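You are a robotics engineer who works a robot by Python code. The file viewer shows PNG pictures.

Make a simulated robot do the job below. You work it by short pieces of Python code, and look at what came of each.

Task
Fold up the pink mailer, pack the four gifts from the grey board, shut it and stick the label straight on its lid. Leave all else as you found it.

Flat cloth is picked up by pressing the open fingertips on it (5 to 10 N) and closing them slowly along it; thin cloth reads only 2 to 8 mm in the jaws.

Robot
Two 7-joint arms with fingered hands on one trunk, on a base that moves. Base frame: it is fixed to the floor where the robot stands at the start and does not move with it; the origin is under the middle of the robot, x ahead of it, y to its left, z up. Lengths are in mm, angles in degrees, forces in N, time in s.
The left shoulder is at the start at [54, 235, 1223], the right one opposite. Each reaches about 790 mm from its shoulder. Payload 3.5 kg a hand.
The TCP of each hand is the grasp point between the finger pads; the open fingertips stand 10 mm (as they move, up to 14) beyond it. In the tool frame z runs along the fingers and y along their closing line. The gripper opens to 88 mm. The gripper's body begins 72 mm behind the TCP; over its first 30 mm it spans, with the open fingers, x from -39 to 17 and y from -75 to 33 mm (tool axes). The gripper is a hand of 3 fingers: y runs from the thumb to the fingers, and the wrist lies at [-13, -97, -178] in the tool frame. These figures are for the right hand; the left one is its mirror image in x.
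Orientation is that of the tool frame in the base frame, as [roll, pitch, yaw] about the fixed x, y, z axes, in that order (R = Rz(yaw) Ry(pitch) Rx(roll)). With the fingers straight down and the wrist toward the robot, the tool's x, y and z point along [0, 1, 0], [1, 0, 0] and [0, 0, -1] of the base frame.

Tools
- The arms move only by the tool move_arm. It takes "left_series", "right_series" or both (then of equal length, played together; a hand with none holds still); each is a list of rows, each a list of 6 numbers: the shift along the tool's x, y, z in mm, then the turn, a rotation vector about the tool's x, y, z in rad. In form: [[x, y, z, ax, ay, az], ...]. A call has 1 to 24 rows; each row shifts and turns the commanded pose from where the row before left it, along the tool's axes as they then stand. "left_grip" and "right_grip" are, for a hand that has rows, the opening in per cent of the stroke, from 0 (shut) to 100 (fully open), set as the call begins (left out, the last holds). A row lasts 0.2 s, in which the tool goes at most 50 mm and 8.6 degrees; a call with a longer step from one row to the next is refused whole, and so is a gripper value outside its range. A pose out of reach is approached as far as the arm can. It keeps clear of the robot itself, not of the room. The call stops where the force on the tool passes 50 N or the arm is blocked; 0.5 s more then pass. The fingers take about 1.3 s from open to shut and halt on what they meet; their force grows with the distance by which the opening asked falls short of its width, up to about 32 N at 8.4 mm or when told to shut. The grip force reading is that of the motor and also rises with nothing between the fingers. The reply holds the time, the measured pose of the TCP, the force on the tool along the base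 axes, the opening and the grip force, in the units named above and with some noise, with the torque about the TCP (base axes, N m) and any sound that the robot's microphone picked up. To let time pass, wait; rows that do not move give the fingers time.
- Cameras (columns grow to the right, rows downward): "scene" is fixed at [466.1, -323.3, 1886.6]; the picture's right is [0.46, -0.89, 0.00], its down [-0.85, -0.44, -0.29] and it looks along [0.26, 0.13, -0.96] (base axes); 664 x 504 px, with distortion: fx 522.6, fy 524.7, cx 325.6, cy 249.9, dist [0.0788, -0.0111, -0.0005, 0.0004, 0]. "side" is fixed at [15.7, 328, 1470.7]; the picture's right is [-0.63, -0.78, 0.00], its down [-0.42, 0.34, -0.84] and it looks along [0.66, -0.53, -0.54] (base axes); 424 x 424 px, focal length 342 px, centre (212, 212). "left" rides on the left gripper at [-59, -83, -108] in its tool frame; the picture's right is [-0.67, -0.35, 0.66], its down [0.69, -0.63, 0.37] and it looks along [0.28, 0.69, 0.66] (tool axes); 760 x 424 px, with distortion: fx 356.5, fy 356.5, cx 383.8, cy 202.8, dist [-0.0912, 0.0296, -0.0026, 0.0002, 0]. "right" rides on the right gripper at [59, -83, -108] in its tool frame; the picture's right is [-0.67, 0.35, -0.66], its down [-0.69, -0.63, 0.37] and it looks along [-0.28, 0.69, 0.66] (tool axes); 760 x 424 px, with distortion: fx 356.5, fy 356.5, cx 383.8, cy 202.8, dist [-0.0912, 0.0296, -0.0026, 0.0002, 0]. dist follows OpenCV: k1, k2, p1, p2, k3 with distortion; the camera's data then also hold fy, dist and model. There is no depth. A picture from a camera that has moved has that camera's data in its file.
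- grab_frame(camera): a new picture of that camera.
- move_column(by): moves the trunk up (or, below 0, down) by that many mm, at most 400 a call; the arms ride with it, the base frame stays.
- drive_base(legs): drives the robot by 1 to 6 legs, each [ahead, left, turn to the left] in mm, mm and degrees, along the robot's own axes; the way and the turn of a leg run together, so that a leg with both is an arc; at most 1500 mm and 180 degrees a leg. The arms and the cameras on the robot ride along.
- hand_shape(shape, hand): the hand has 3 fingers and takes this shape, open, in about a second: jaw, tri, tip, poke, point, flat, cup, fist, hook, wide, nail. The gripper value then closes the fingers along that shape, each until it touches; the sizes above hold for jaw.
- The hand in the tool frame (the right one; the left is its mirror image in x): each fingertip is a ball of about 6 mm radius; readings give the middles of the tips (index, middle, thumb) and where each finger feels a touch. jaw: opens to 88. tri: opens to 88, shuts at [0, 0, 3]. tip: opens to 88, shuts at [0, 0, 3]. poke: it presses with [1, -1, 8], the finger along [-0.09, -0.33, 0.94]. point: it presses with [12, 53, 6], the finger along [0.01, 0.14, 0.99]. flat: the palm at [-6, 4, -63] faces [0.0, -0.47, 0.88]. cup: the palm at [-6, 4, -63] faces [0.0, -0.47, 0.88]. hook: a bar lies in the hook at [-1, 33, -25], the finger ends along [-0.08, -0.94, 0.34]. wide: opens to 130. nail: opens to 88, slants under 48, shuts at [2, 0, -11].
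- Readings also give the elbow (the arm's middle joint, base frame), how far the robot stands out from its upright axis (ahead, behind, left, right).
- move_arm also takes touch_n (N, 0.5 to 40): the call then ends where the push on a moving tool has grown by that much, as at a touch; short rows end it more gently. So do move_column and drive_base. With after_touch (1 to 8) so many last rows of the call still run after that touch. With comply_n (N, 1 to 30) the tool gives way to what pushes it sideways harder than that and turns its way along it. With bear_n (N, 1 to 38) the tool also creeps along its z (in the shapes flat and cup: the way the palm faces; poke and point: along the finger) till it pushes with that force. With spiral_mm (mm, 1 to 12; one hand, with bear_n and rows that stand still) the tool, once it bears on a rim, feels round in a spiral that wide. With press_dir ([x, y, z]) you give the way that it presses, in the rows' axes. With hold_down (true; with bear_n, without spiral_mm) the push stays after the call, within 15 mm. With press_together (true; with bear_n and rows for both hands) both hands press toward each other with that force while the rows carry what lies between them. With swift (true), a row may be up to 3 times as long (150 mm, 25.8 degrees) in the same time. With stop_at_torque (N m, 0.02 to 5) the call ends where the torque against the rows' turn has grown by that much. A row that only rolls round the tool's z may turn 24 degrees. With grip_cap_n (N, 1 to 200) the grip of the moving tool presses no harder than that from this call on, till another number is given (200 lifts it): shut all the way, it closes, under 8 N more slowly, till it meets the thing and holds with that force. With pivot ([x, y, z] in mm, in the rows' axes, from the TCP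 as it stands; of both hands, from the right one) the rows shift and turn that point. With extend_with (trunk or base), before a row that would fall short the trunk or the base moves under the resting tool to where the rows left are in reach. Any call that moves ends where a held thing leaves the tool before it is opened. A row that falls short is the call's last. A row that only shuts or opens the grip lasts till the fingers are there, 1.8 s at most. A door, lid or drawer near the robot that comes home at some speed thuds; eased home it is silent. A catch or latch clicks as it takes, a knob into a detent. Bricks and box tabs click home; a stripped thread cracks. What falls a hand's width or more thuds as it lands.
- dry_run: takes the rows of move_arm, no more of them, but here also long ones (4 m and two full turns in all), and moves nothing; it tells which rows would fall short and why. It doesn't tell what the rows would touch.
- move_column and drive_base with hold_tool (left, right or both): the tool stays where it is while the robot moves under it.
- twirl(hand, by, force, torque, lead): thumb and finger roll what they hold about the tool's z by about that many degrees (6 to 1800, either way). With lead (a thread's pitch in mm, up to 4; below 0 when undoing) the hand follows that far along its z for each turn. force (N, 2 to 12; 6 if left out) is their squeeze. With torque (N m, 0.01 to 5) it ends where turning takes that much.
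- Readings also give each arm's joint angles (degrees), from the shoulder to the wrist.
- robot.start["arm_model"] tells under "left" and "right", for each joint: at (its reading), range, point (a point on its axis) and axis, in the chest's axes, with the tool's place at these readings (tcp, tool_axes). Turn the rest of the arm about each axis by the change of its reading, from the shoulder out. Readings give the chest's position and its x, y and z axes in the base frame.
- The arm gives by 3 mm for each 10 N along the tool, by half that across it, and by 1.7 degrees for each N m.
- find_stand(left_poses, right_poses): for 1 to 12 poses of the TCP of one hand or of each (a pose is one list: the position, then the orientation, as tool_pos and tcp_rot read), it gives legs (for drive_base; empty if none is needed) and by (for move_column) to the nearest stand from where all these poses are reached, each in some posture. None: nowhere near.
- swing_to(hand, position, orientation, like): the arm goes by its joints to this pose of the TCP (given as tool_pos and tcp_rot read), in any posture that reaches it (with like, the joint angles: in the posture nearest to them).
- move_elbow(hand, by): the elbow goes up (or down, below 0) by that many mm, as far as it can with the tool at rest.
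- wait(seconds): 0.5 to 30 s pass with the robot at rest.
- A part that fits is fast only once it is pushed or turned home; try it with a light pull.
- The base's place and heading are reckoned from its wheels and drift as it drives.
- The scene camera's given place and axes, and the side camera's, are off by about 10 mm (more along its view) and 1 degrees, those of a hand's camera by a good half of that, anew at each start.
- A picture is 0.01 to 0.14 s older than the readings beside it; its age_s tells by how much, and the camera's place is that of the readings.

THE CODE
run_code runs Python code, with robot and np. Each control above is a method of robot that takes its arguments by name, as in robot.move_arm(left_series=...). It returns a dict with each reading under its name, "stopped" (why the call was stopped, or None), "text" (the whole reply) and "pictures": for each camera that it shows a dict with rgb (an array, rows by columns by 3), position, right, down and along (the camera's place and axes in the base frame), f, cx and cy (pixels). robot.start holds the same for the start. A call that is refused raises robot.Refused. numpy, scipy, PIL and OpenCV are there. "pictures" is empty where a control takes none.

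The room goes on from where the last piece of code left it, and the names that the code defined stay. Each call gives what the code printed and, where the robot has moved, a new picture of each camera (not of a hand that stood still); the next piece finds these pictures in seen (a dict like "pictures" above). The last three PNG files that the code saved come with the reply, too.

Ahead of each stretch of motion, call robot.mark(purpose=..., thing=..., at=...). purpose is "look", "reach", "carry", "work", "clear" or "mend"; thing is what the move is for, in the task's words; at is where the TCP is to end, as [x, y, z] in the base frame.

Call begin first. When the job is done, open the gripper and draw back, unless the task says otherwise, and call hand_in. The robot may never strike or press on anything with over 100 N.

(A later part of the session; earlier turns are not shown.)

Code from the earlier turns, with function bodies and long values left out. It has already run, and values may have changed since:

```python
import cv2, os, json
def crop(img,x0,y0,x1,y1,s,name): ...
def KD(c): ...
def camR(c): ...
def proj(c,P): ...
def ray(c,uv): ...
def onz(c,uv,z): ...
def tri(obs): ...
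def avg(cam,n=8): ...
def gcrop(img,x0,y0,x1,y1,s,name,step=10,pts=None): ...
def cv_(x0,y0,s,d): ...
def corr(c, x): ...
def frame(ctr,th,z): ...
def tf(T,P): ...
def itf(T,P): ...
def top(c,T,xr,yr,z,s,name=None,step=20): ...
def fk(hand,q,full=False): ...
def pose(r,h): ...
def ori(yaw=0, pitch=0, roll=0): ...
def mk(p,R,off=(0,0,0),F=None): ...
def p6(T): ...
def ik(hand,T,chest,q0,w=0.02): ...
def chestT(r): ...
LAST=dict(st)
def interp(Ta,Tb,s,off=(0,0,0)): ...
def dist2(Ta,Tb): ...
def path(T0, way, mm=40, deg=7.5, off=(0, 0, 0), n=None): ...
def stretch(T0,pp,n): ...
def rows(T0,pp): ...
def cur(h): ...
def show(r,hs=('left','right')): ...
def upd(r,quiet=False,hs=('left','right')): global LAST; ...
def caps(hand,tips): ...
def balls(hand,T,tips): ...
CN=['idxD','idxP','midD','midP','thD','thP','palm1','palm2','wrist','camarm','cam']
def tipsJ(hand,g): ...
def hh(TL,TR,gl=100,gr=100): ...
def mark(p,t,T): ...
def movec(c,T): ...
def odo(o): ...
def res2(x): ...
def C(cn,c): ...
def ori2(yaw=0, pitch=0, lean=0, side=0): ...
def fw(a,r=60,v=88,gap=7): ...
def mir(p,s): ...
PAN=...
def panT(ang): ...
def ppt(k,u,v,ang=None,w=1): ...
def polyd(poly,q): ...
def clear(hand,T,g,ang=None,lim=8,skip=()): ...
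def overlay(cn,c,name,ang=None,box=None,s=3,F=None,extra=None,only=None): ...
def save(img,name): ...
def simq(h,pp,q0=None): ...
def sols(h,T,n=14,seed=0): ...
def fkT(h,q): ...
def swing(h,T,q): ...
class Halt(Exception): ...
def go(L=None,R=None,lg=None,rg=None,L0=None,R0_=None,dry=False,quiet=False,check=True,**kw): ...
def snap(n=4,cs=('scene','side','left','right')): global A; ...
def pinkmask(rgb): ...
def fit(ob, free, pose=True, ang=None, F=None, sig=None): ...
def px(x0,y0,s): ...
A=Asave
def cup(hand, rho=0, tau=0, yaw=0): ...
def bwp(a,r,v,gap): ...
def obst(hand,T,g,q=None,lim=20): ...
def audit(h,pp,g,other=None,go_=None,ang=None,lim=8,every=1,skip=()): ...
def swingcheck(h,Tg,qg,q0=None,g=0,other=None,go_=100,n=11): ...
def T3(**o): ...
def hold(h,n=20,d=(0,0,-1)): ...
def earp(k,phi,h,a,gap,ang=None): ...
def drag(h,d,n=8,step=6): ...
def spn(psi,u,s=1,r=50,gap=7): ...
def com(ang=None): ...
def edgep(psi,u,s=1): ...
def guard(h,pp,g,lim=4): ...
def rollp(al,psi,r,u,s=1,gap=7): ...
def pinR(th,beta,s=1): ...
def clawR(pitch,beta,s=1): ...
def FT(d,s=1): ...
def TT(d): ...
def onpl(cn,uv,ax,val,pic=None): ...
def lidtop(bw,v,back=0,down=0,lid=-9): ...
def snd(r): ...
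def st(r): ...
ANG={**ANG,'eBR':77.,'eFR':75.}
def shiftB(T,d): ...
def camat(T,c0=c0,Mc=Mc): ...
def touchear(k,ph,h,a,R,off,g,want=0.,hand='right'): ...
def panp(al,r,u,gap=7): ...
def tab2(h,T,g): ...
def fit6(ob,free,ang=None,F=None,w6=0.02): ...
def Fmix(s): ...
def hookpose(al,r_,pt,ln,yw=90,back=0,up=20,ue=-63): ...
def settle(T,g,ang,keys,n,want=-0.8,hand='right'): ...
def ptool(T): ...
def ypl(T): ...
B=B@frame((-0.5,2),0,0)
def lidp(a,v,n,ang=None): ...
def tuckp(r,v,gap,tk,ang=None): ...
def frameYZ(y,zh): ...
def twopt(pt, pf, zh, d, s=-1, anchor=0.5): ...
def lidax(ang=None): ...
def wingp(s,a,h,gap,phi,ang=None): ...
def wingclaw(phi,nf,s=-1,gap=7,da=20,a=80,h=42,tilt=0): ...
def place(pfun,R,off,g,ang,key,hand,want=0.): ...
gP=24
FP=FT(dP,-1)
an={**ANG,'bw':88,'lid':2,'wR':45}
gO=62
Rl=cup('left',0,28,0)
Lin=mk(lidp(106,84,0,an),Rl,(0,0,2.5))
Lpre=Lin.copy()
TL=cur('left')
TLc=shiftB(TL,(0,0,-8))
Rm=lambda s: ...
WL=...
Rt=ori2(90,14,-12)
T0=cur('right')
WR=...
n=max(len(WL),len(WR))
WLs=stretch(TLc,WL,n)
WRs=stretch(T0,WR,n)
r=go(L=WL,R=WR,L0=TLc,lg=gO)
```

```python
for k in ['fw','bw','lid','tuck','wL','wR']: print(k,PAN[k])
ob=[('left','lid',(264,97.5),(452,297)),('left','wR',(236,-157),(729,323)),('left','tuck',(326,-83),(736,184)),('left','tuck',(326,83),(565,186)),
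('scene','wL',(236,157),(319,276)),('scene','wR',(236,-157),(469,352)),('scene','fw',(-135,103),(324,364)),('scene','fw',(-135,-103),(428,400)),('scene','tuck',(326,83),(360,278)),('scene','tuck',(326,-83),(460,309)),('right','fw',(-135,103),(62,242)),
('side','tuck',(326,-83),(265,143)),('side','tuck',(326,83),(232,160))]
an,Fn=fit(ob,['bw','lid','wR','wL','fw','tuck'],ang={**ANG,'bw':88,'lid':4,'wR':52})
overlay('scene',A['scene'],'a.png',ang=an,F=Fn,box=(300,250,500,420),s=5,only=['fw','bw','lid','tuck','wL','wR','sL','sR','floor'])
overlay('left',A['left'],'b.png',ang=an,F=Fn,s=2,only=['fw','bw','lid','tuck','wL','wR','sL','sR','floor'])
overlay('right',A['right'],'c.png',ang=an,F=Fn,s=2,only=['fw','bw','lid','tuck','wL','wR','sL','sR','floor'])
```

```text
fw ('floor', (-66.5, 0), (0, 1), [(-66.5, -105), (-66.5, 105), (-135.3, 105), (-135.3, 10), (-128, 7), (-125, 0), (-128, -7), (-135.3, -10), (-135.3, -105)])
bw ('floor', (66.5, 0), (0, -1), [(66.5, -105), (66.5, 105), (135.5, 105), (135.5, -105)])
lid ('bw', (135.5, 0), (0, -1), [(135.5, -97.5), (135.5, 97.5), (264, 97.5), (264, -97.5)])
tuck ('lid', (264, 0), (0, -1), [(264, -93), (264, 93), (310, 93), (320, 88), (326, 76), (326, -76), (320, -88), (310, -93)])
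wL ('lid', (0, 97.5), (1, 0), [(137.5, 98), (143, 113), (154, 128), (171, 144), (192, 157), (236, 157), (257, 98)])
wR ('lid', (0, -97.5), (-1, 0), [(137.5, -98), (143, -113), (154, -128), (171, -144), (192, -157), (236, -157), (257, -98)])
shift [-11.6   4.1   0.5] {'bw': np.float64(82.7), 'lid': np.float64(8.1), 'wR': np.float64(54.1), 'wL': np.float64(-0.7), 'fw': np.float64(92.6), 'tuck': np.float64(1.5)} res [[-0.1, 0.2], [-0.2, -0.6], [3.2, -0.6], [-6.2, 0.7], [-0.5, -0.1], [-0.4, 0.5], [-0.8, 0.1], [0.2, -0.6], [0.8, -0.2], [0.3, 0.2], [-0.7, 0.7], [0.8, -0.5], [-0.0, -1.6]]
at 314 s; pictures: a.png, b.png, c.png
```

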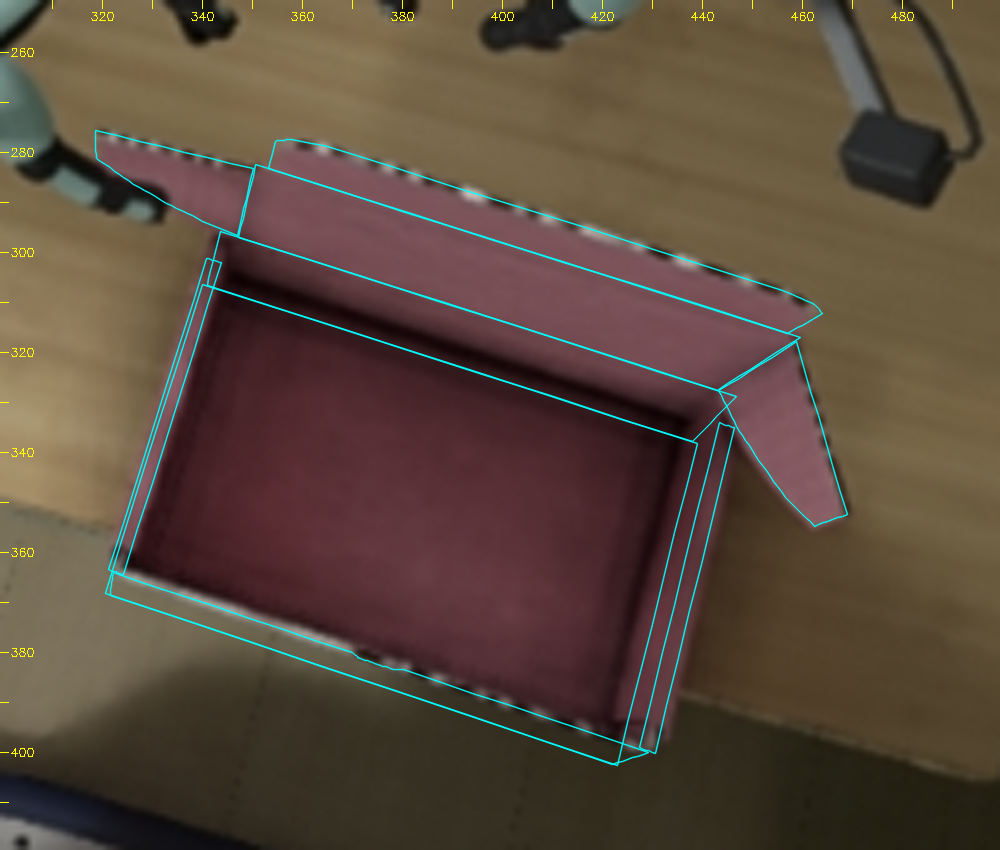

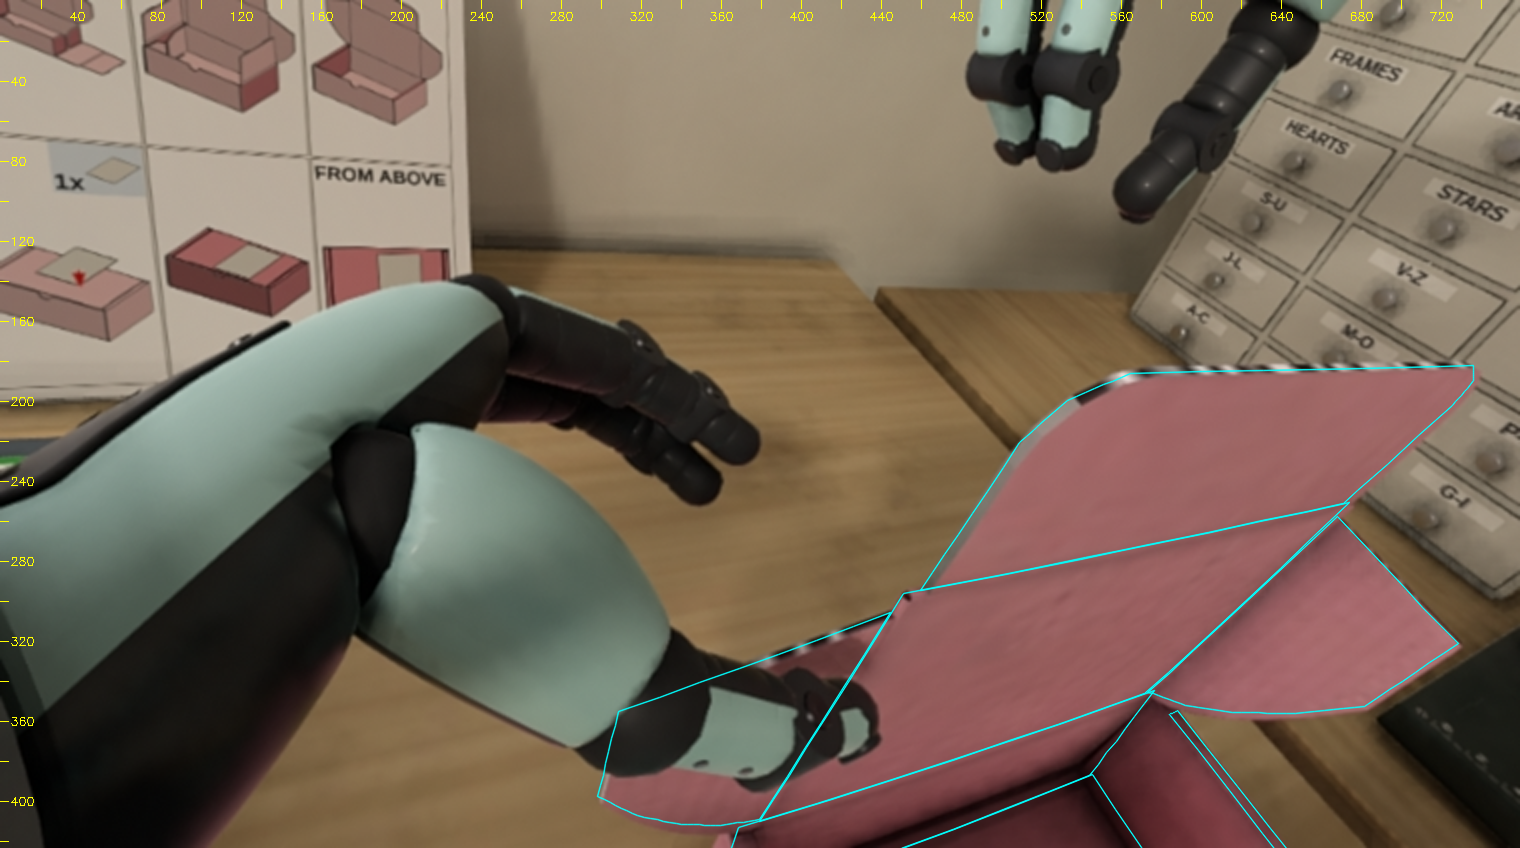

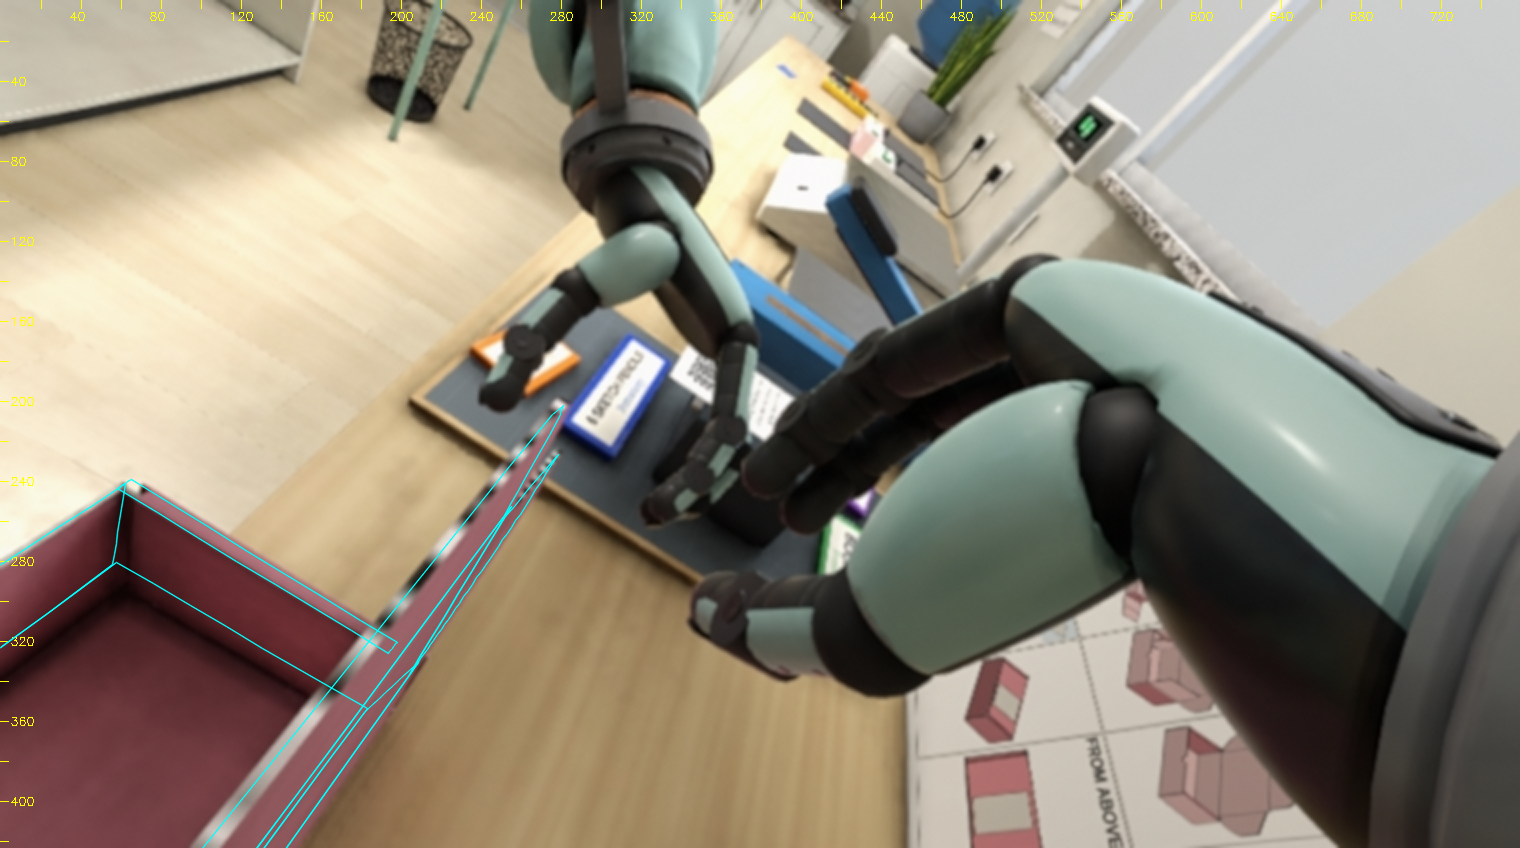

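```python
ob=[('left','lid',(264,97.5),(452,297)),('left','wR',(236,-157),(729,323)),('left','tuck',(326,-80),(738,184)),('left','tuck',(326,76),(565,186)),
('scene','wL',(236,157),(319,276)),('scene','wR',(236,-157),(469,352)),('scene','fw',(-135,103),(324,364)),('scene','fw',(-135,-103),(428,400)),('scene','tuck',(326,76),(360,278)),('scene','tuck',(326,-80),(460,309)),('right','fw',(-135,103),(62,242)),
('side','tuck',(326,-80),(265,143)),('side','tuck',(326,76),(232,160)),
('right','floor',(-64.5,100,2),(63,296)),('side','floor',(-67,107,0),(256,251)),('left','floor',(64.5,-100,2),(540,386)),('left','lid',(135.5,-97.5),(576,346))]
an,Fn=fit(ob,['bw','lid','wR','wL','fw','tuck'],ang={**ANG,'bw':88,'lid':4,'wR':52})
on=['fw','bw','lid','tuck','wL','wR','sL','sR','floor']
overlay('scene',A['scene'],'a.png',ang=an,F=Fn,box=(300,250,500,420),s=5,only=on)
overlay('left',A['left'],'b.png',ang=an,F=Fn,s=3,box=(280,150,760,424),only=on)
overlay('side',A['side'],'c.png',ang=an,F=Fn,s=6,box=(200,120,320,270),only=on)
```

```text
shift [-3.5  4.4  0.2] {'bw': np.float64(88.5), 'lid': np.float64(2.9), 'wR': np.float64(53.2), 'wL': np.float64(0.1), 'fw': np.float64(85.5), 'tuck': np.float64(0.0)} res [[0.2, -0.3], [0.3, -0.4], [1.6, -0.9], [-0.0, -0.8], [-0.5, -0.1], [-0.1, 0.8], [-1.1, -0.1], [-0.3, -0.2], [5.1, 0.6], [-1.4, -0.4], [-0.2, 0.5], [0.3, -0.4], [1.3, -2.6], [-0.4, -2.5], [0.3, 1.4], [-0.9, -1.5], [-1.9, 0.1]]
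at 314 s; pictures: a.png, b.png, c.png
```

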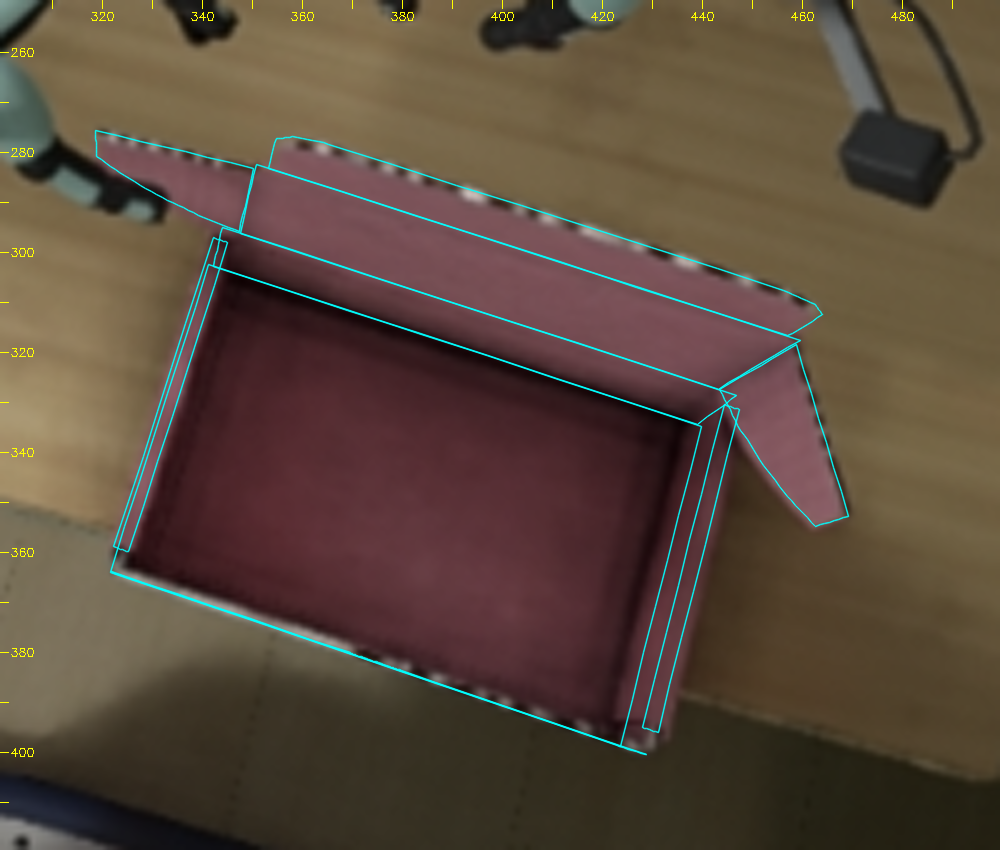

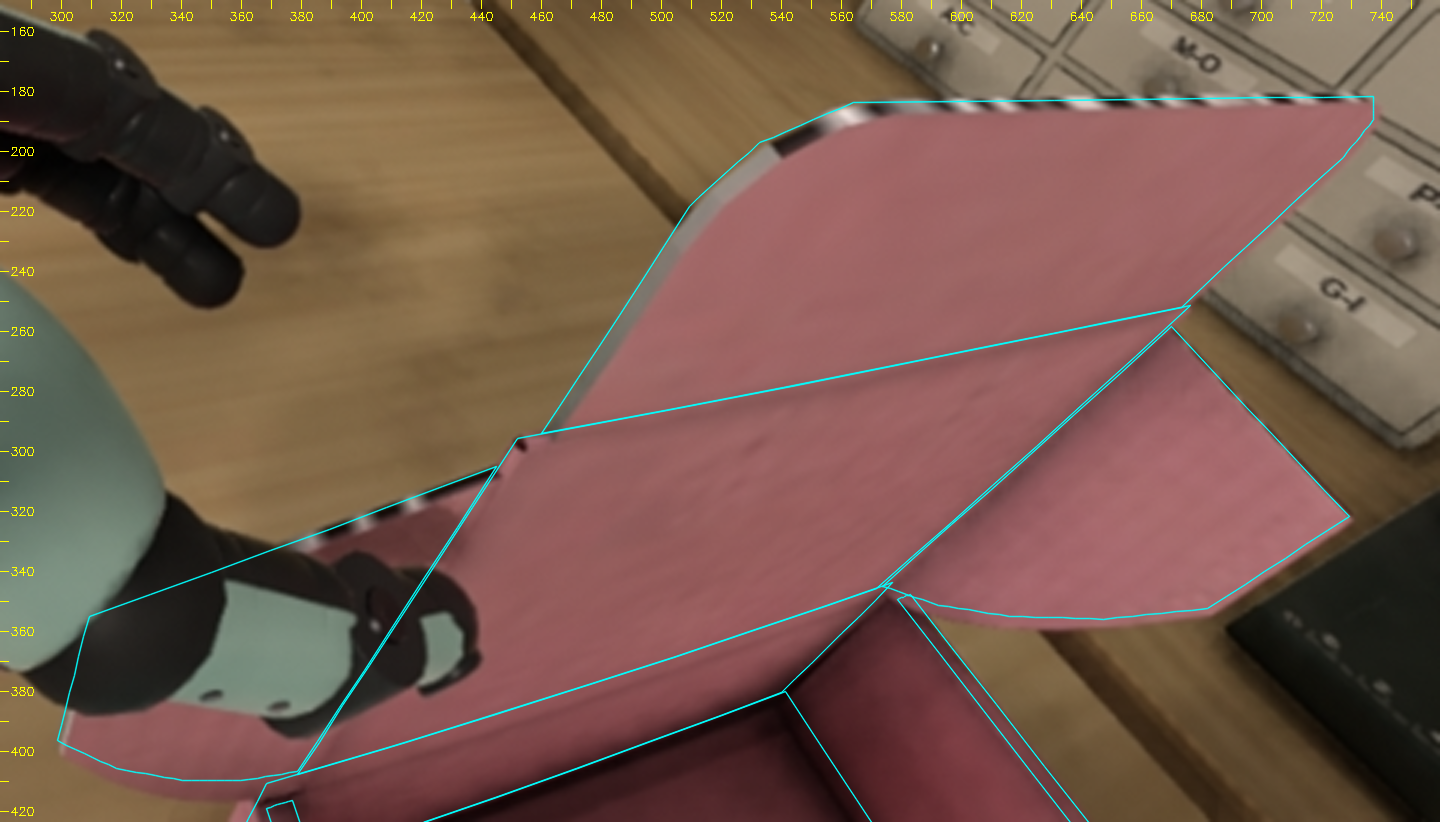

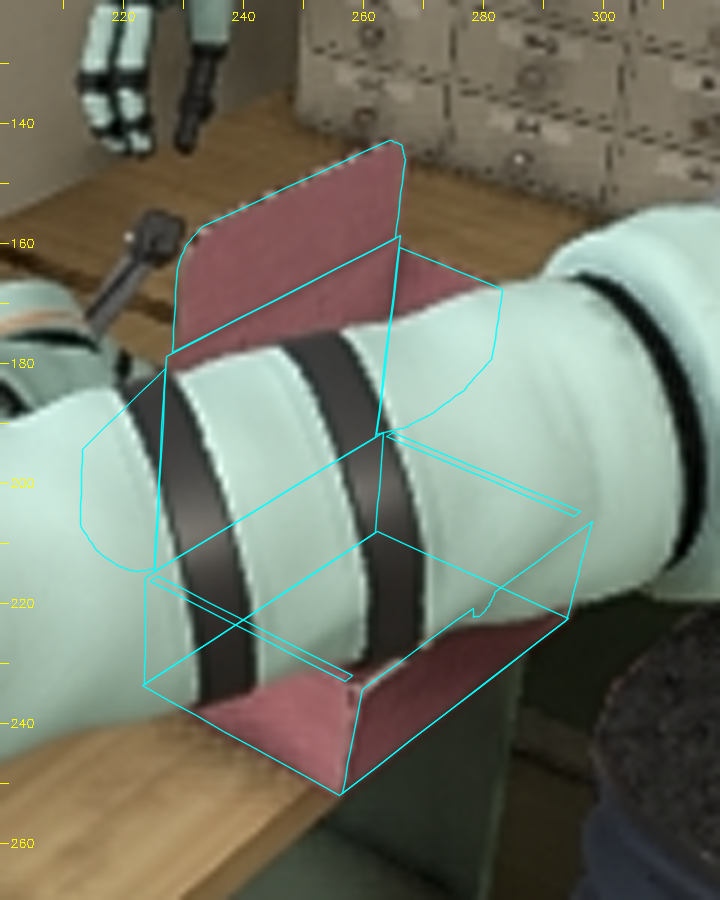

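```python
B=Fn; ANG=an
Lin=mk(lidp(106,84,0),Rl,(0,0,2.5))
print(np.round(itf(B,Lin[:3,3]),1),np.round(itf(B,cur('left')[:3,3]),1))
pl=path(cur('left'),[Lin],20)
audit('left',pl,62,cur('right'),24)
print('closed',[ (tk,clear('left',Lin,0,{**ANG,'tuck':tk},lim=10)) for tk in (0,90,100,110,120)])
print(gP,FP,ypl(cur('right')))
PT=[]
for tk in (0,15,30,45,60,75,90,105):
    a_={**ANG,'tuck':tk}
    Rr=ori2(90,14,-12+tk*0.15)
    T=place(lambda gap:tuckp(48,72,gap,tk),Rr,FP,gP,a_,'tuck','right'); PT.append(T)
    print(tk,np.round(itf(B,T[:3,3])),clear('right',T,gP,a_,lim=6),hh(Lin,T,0,gP),simq('right',[T])[0][:2])
```

```text
[ 65.7  86.2 177.1] [ 74.9 129.  207.6]
0 [72, 115, 197] [] [] (83, 'idxD', 'midD') [53, 68, -68, 122, 25, -21, 131] 0.0 [-170, 514, 345]
1 [69, 100, 187] [] [] (81, 'idxP', 'midD') [50, 64, -66, 121, 23, -23, 132] 0.0 [-167, 506, 325]
2 [66, 86, 177] [] [] (83, 'idxP', 'midD') [48, 61, -65, 120, 20, -25, 132] 0.0 [-166, 497, 305]
closed [(0, [('lid', 'thD', -2.0), ('wL', 'thD', 3.2)]), (90, [('lid', 'thD', -2.0), ('tuck', 'thD', 6.9), ('wL', 'thD', 3.2)]), (100, [('lid', 'thD', -2.0), ('tuck', 'thD', 4.6), ('wL', 'thD', 3.2)]), (110, [('lid', 'thD', -2.0), ('tuck', 'thD', 2.1), ('wL', 'thD', 3.2)]), (120, [('lid', 'thD', -2.0), ('tuck', 'thD', -0.3), ('wL', 'thD', 3.2)])]
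24 (-2, 16.892, 3) [ 89.9  13.8 -12.4]
0 [ 76.  55. 246.] [('tuck', 'idxD', -0.0)] (45, 'idxP', 'midD') ([115, 44, -120, 92, 0, 41, 87], np.float64(0.0))
15 [ 63.  55. 248.] [('tuck', 'idxD', 0.0)] (50, 'idxP', 'midD') ([116, 46, -120, 98, 1, 35, 87], np.float64(0.0))
30 [ 50.  55. 246.] [('tuck', 'thD', 0.0)] (53, 'thP', 'idxD') ([116, 47, -119, 102, 1, 30, 88], np.float64(0.0))
45 [ 39.  55. 242.] [('tuck', 'thD', 0.0)] (49, 'thP', 'midD') ([116, 49, -119, 107, 2, 24, 88], np.float64(0.0))
60 [ 29.  55. 234.] [('tuck', 'thD', 0.0)] (45, 'thP', 'midD') ([116, 49, -118, 110, 2, 19, 88], np.float64(0.0))
75 [ 20.  55. 224.] [('tuck', 'thD', 0.0)] (40, 'thP', 'midD') ([114, 50, -117, 113, 1, 13, 88], np.float64(0.0))
90 [ 15.  55. 212.] [('tuck', 'thD', -0.0)] (35, 'thD', 'midD') ([112, 50, -117, 116, 0, 8, 89], np.float64(0.0))
105 [ 13.  55. 198.] [('tuck', 'thD', 0.0)] (30, 'thD', 'midD') ([110, 49, -116, 117, -1, 4, 88], np.float64(0.0))
at 314 s; pictures: none, as the robot has not moved
```

```python
gP=4; FP=(0,0,3)
PT=[];TK=(0,12,24,36,48,60,72,84,95,105)
for tk in TK:
    a_={**ANG,'tuck':tk}
    Rr=ori2(90,12,-12+tk*0.1)
    T=place(lambda gap:tuckp(48,66,gap,tk),Rr,FP,gP,a_,'tuck','right'); PT.append(T)
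    print(tk,np.round(itf(B,T[:3,3])),clear('right',T,gP,a_,lim=6),hh(Lin,T,0,gP),simq('right',[T])[0][:2])
Rpre=shiftB(PT[0],(9,0,0))
pr=path(cur('right'),[Rpre],20)
audit('right',pr,15,Lin,62)
```

```text
0 [ 77.  65. 250.] [('tuck', 'idxD', 0.0)] (45, 'idxP', 'midD') ([117, 41, -121, 90, 0, 41, 89], np.float64(0.0))
12 [ 66.  65. 251.] [('tuck', 'idxD', 0.0)] (49, 'idxP', 'midD') ([118, 42, -121, 94, 1, 38, 89], np.float64(0.0))
24 [ 55.  65. 249.] [('tuck', 'idxD', -0.0)] (52, 'idxD', 'midD') ([118, 44, -121, 98, 1, 34, 90], np.float64(0.0))
36 [ 44.  65. 245.] [('tuck', 'idxD', 0.0)] (49, 'thP', 'midD') ([118, 44, -120, 102, 2, 30, 90], np.float64(0.0))
48 [ 35.  65. 239.] [('tuck', 'thD', -0.0)] (44, 'thP', 'midD') ([118, 45, -120, 105, 2, 26, 90], np.float64(0.0))
60 [ 28.  65. 232.] [('tuck', 'thD', 0.0)] (40, 'thP', 'midD') ([117, 46, -120, 107, 3, 22, 90], np.float64(0.0))
72 [ 22.  65. 224.] [('tuck', 'thD', -0.0)] (36, 'thD', 'midD') ([116, 46, -119, 109, 3, 18, 90], np.float64(0.0))
84 [ 18.  65. 214.] [('tuck', 'thD', -0.0)] (32, 'thD', 'midD') ([115, 46, -119, 110, 2, 15, 90], np.float64(0.0))
95 [ 17.  65. 205.] [('tuck', 'thD', -0.0)] (27, 'thD', 'midD') ([114, 45, -118, 111, 2, 13, 90], np.float64(0.0))
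105 [ 17.  65. 197.] [('tuck', 'thD', 0.0)] (24, 'thD', 'midD') ([112, 45, -118, 111, 2, 11, 90], np.float64(0.0))
0 [105, 54, 273] [] [] (70, 'idxP', 'midD') [117, 42, -121, 84, -2, 50, 87] 0.0 [-38, -255, 549]
1 [95, 59, 261] [] [] (57, 'idxP', 'midD') [117, 41, -121, 86, -2, 47, 88] 0.0 [-37, -253, 547]
2 [86, 65, 250] [] [] (45, 'idxP', 'midD') [116, 40, -121, 88, -1, 43, 88] 0.0 [-35, -250, 544]
at 314 s; pictures: none, as the robot has not moved
```

```python
mark('reach','lid of the pink mailer',Lin)
r=go(L=pl,R=pr,lg=36,rg=gP)
r=robot.move_arm(left_series=[[0]*6],left_grip=0,grip_cap_n=28); upd(r,hs=('left',))
print([l for l in r['text'].split('\n') if 'touch' in l.lower()])
```

```text
t 316.1 stopped None
left tcpB [ 65.9  85.3 177.2] F [ 0.7 -0.5 -1. ] w 30.7 ff 0.0 tipsB [[87.2, 80.3, 180.0], [88.0, 86.4, 167.5], [42.7, 82.7, 176.6]] q [48.0, 61.0, -65.0, 121.0, 22.0, -26.0, 131.0] elb [398.0, 86.0, 1106.0]
right tcpB [ 86.1  66.8 251.1] F [0.1 0.3 0.8] w 4.4 ff 0.0 tipsB [[80.7, 74.4, 250.9], [94.2, 74.9, 248.6], [85.7, 60.1, 247.9]] q [117.0, 40.0, -121.0, 88.0, -1.0, 43.0, 89.0] elb [637.0, -635.0, 1348.0]
  > left joints allow a turn about the tool's z of: [360.0, -130.0]
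  > right joints allow a turn about the tool's z of: [70.0, -90.0]
t 318.4 stopped None
left tcpB [ 65.4  85.5 176.8] F [ 0.2  0.6 -0.1] w 0.2 ff 27.7 tipsB [[67.0, 79.6, 179.4], [68.3, 86.1, 167.6], [60.0, 83.0, 175.7]] q [47.0, 61.0, -64.0, 121.0, 22.0, -26.0, 132.0] elb [398.0, 86.0, 1106.0]
  > left_mean force: [0.03, -0.17, -0.18]
  > left_touch: [[-5.0, 0.1, 2.9], [8.0, 0.2, 3.4], [-0.3, -2.5, 1.6]]
  > right_mean force: [0.03, -0.18, -0.01]
  > left joints allow a turn about the tool's z of: [360.0, -130.0]
['left_touch: [[-5.0, 0.1, 2.9], [8.0, 0.2, 3.4], [-0.3, -2.5, 1.6]]']
at 318 s; pictures: scene, right, left, side
```

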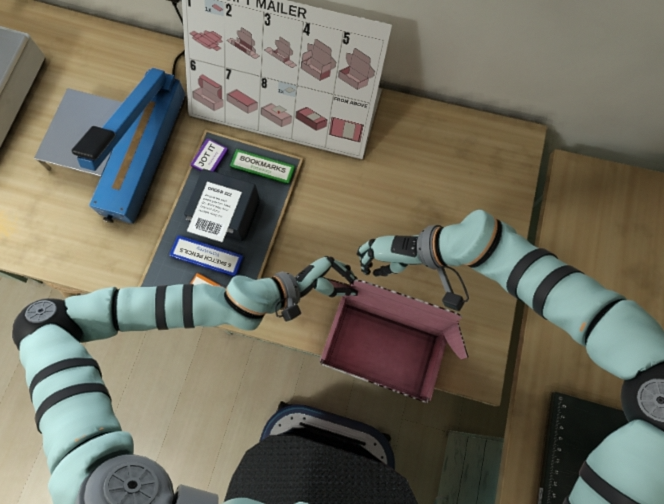

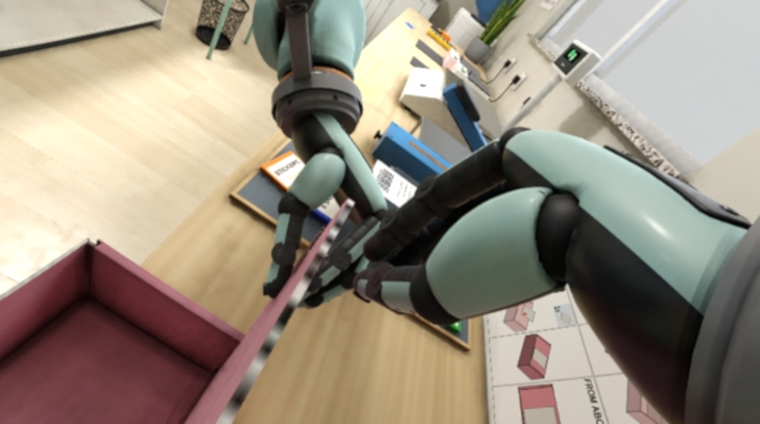

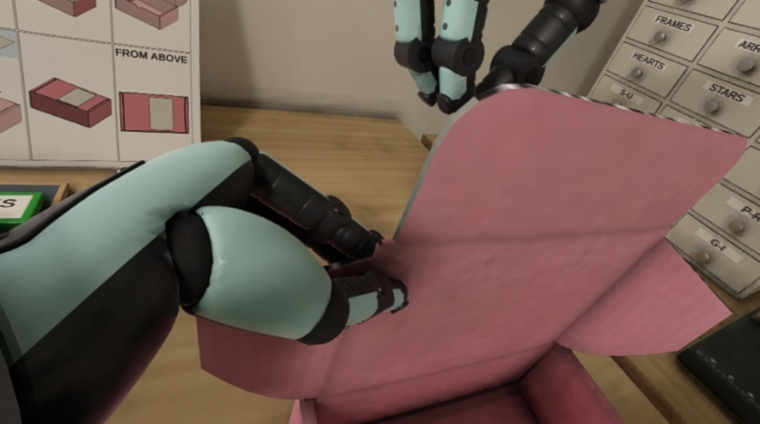

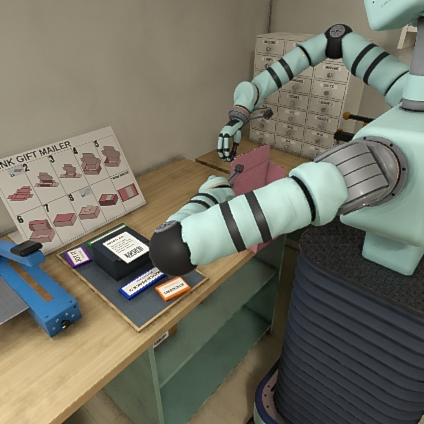

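```python
mark('work','tuck flap of the pink mailer',PT[-1])
r=hold('left',13)
r=go(R=path(cur('right'),PT[:6],8)); st(r)
```

```text
t 319.2 stopped None
left tcpB [ 65.4  86.4 174.9] F [ 0.2  0.1 11.8] w 0.2 ff 27.9 tipsB [[66.9, 80.5, 177.5], [68.3, 86.9, 165.7], [59.8, 84.2, 175.2]] q [47.0, 61.0, -64.0, 121.0, 21.0, -24.0, 131.0] elb [396.0, 87.0, 1101.0]
  > left_mean force: [0.12, 0.13, 6.65]
  > left_still pressing with: 13
  > left_touch: [[-5.7, 0.5, 2.8], [8.2, -0.8, 3.9], [-0.9, -2.8, 2.4]]
  > right_mean force: [-0.03, -0.33, 0.26]
  > left joints allow a turn about the tool's z of: [360.0, -130.0]
t 322.0 stopped None
right tcpB [ 29.   66.1 233.4] F [ 4.9 -0.3  3.5] w 3.1 ff 0.0 tipsB [[22.7, 75.0, 232.2], [37.3, 74.1, 231.8], [27.7, 59.0, 228.6]] q [118.0, 45.0, -120.0, 106.0, 3.0, 22.0, 90.0] elb [634.0, -660.0, 1359.0]
  > left_still pressing with: 13
  > left_touch: [[-5.0, -2.1, 3.3], [9.7, -1.4, 4.1], [-0.5, -6.8, 2.1]]
  > right_touch: [[7.6, 9.0, 10.1], -, [1.8, -11.4, 10.0]]
  > right joints allow a turn about the tool's z of: [140.0, -360.0]
L w 0.2 ff 28.5 F [-7.6, 0.8, 12.7] | R tcp [ 29.   66.1 233.4] F [4.9, 0.4, 3.5] w 3.1 ff 0.0 None
SOUND: []
at 322 s; pictures: scene, right, left, side
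```

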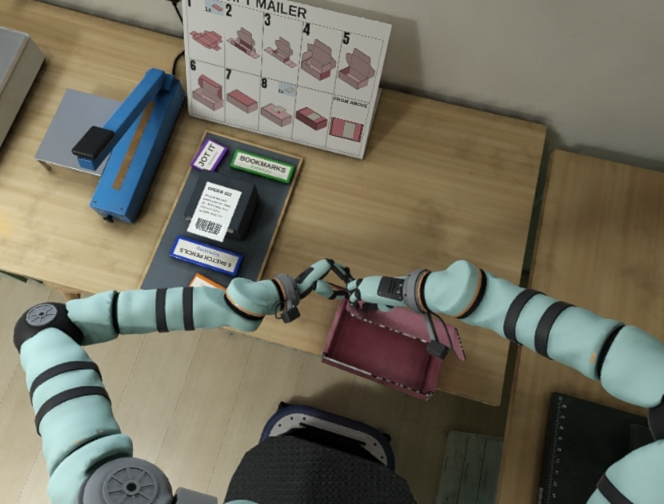

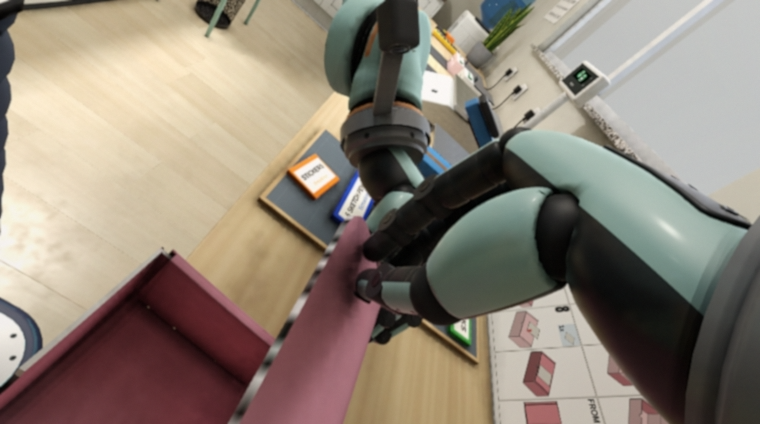

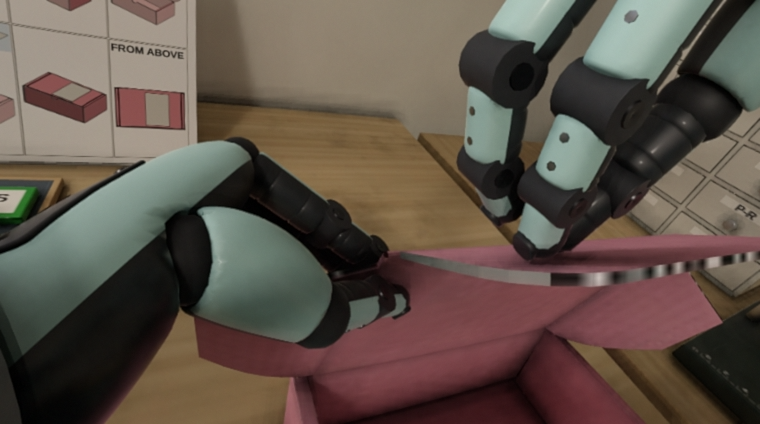

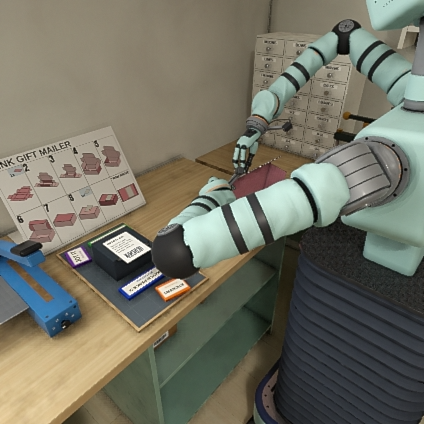

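```python
r=go(R=path(cur('right'),PT[6:],8)); st(r)
snap(3)
overlay('left',A['left'],'a.png',ang={**ANG,'tuck':105},s=2,only=on)
overlay('scene',A['scene'],'b.png',ang={**ANG,'tuck':105},box=(300,250,500,420),s=5,only=on)
```

```text
t 324.1 stopped None
right tcpB [ 15.4  65.2 197.5] F [0.3 1.6 5.2] w 3.5 ff 0.1 tipsB [[10.0, 73.4, 195.0], [23.9, 73.2, 196.5], [12.2, 58.3, 193.6]] q [113.0, 45.0, -118.0, 112.0, 3.0, 11.0, 88.0] elb [639.0, -660.0, 1333.0]
  > left_still pressing with: 13
  > left_touch: [[-4.8, -2.4, 2.5], [8.9, -0.4, 2.7], [-0.8, -5.7, 1.4]]
  > right_touch: [-, [-12.7, 6.0, 8.6], [-2.2, -8.4, 9.6]]
  > right joints allow a turn about the tool's z of: [130.0, -360.0]
L w 0.2 ff 28.4 F [-1.3, 0.3, 12.0] | R tcp [ 15.4  65.2 197.5] F [0.1, 1.6, 5.2] w 3.5 ff 0.1 None
SOUND: []
at 324 s; pictures: scene, right, side, a.png, b.png
```

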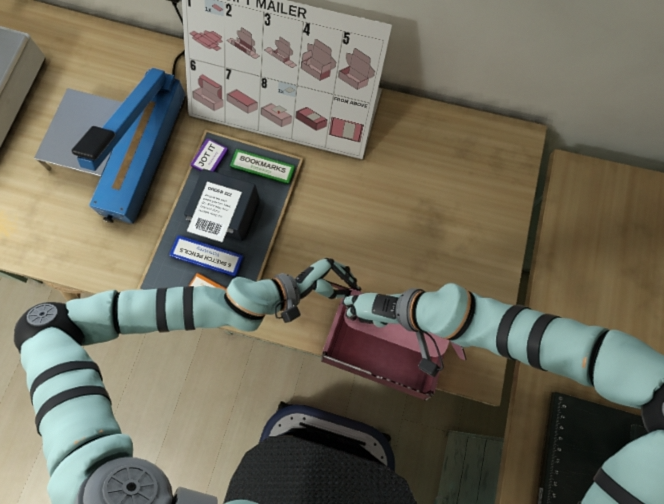

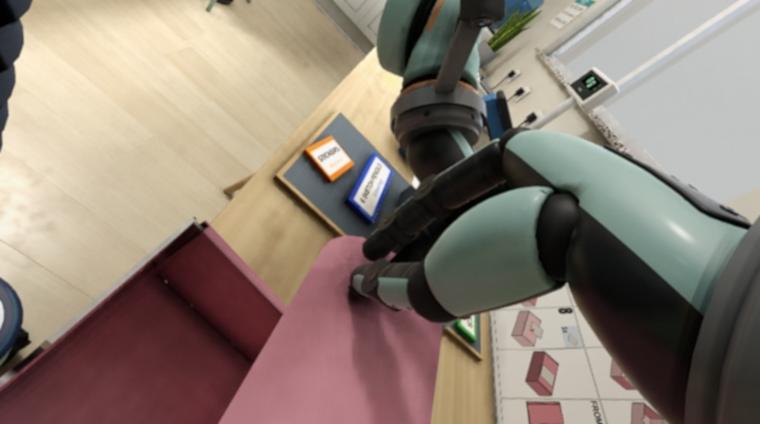

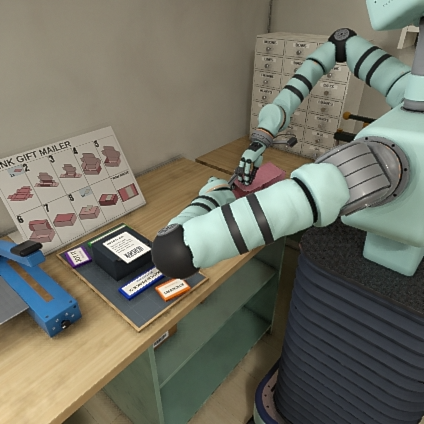

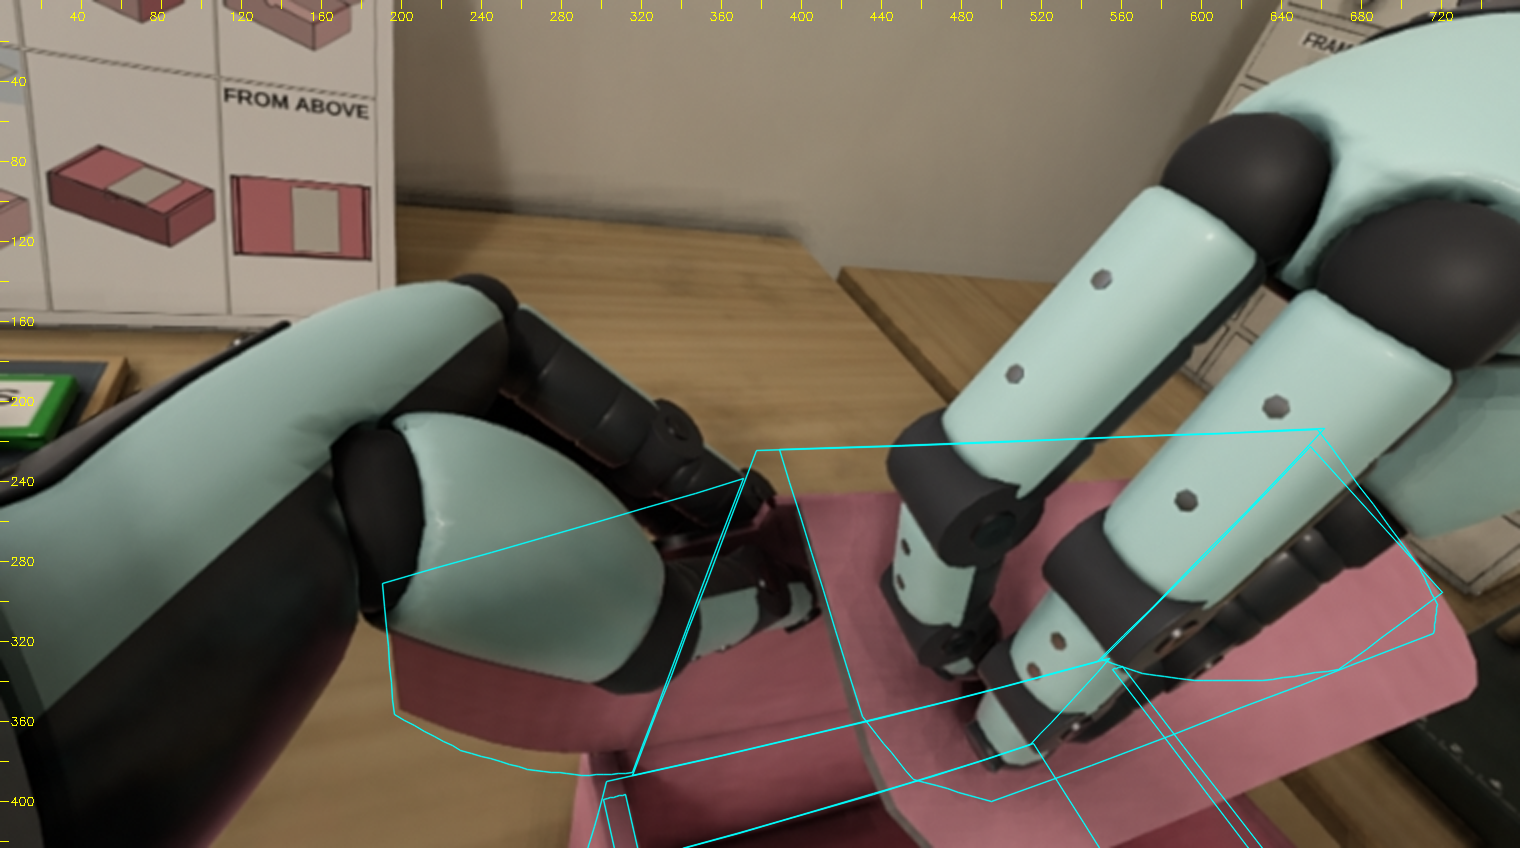

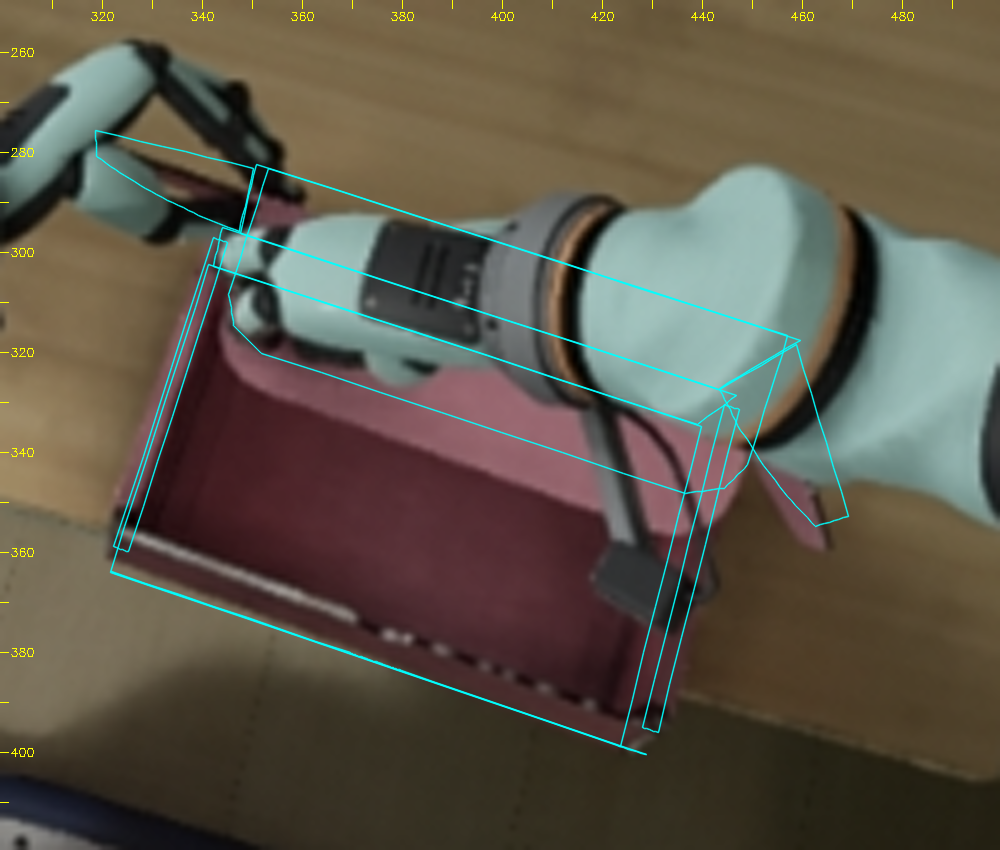

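```python
gcrop(A['left']['rgb'],170,200,760,424,3,'a.png')
gcrop(A['right']['rgb'],0,180,500,424,3,'b.png')
gcrop(A['side']['rgb'],200,150,320,270,8,'c.png')
```

```text
at 324 s; pictures: a.png, b.png, c.png
```

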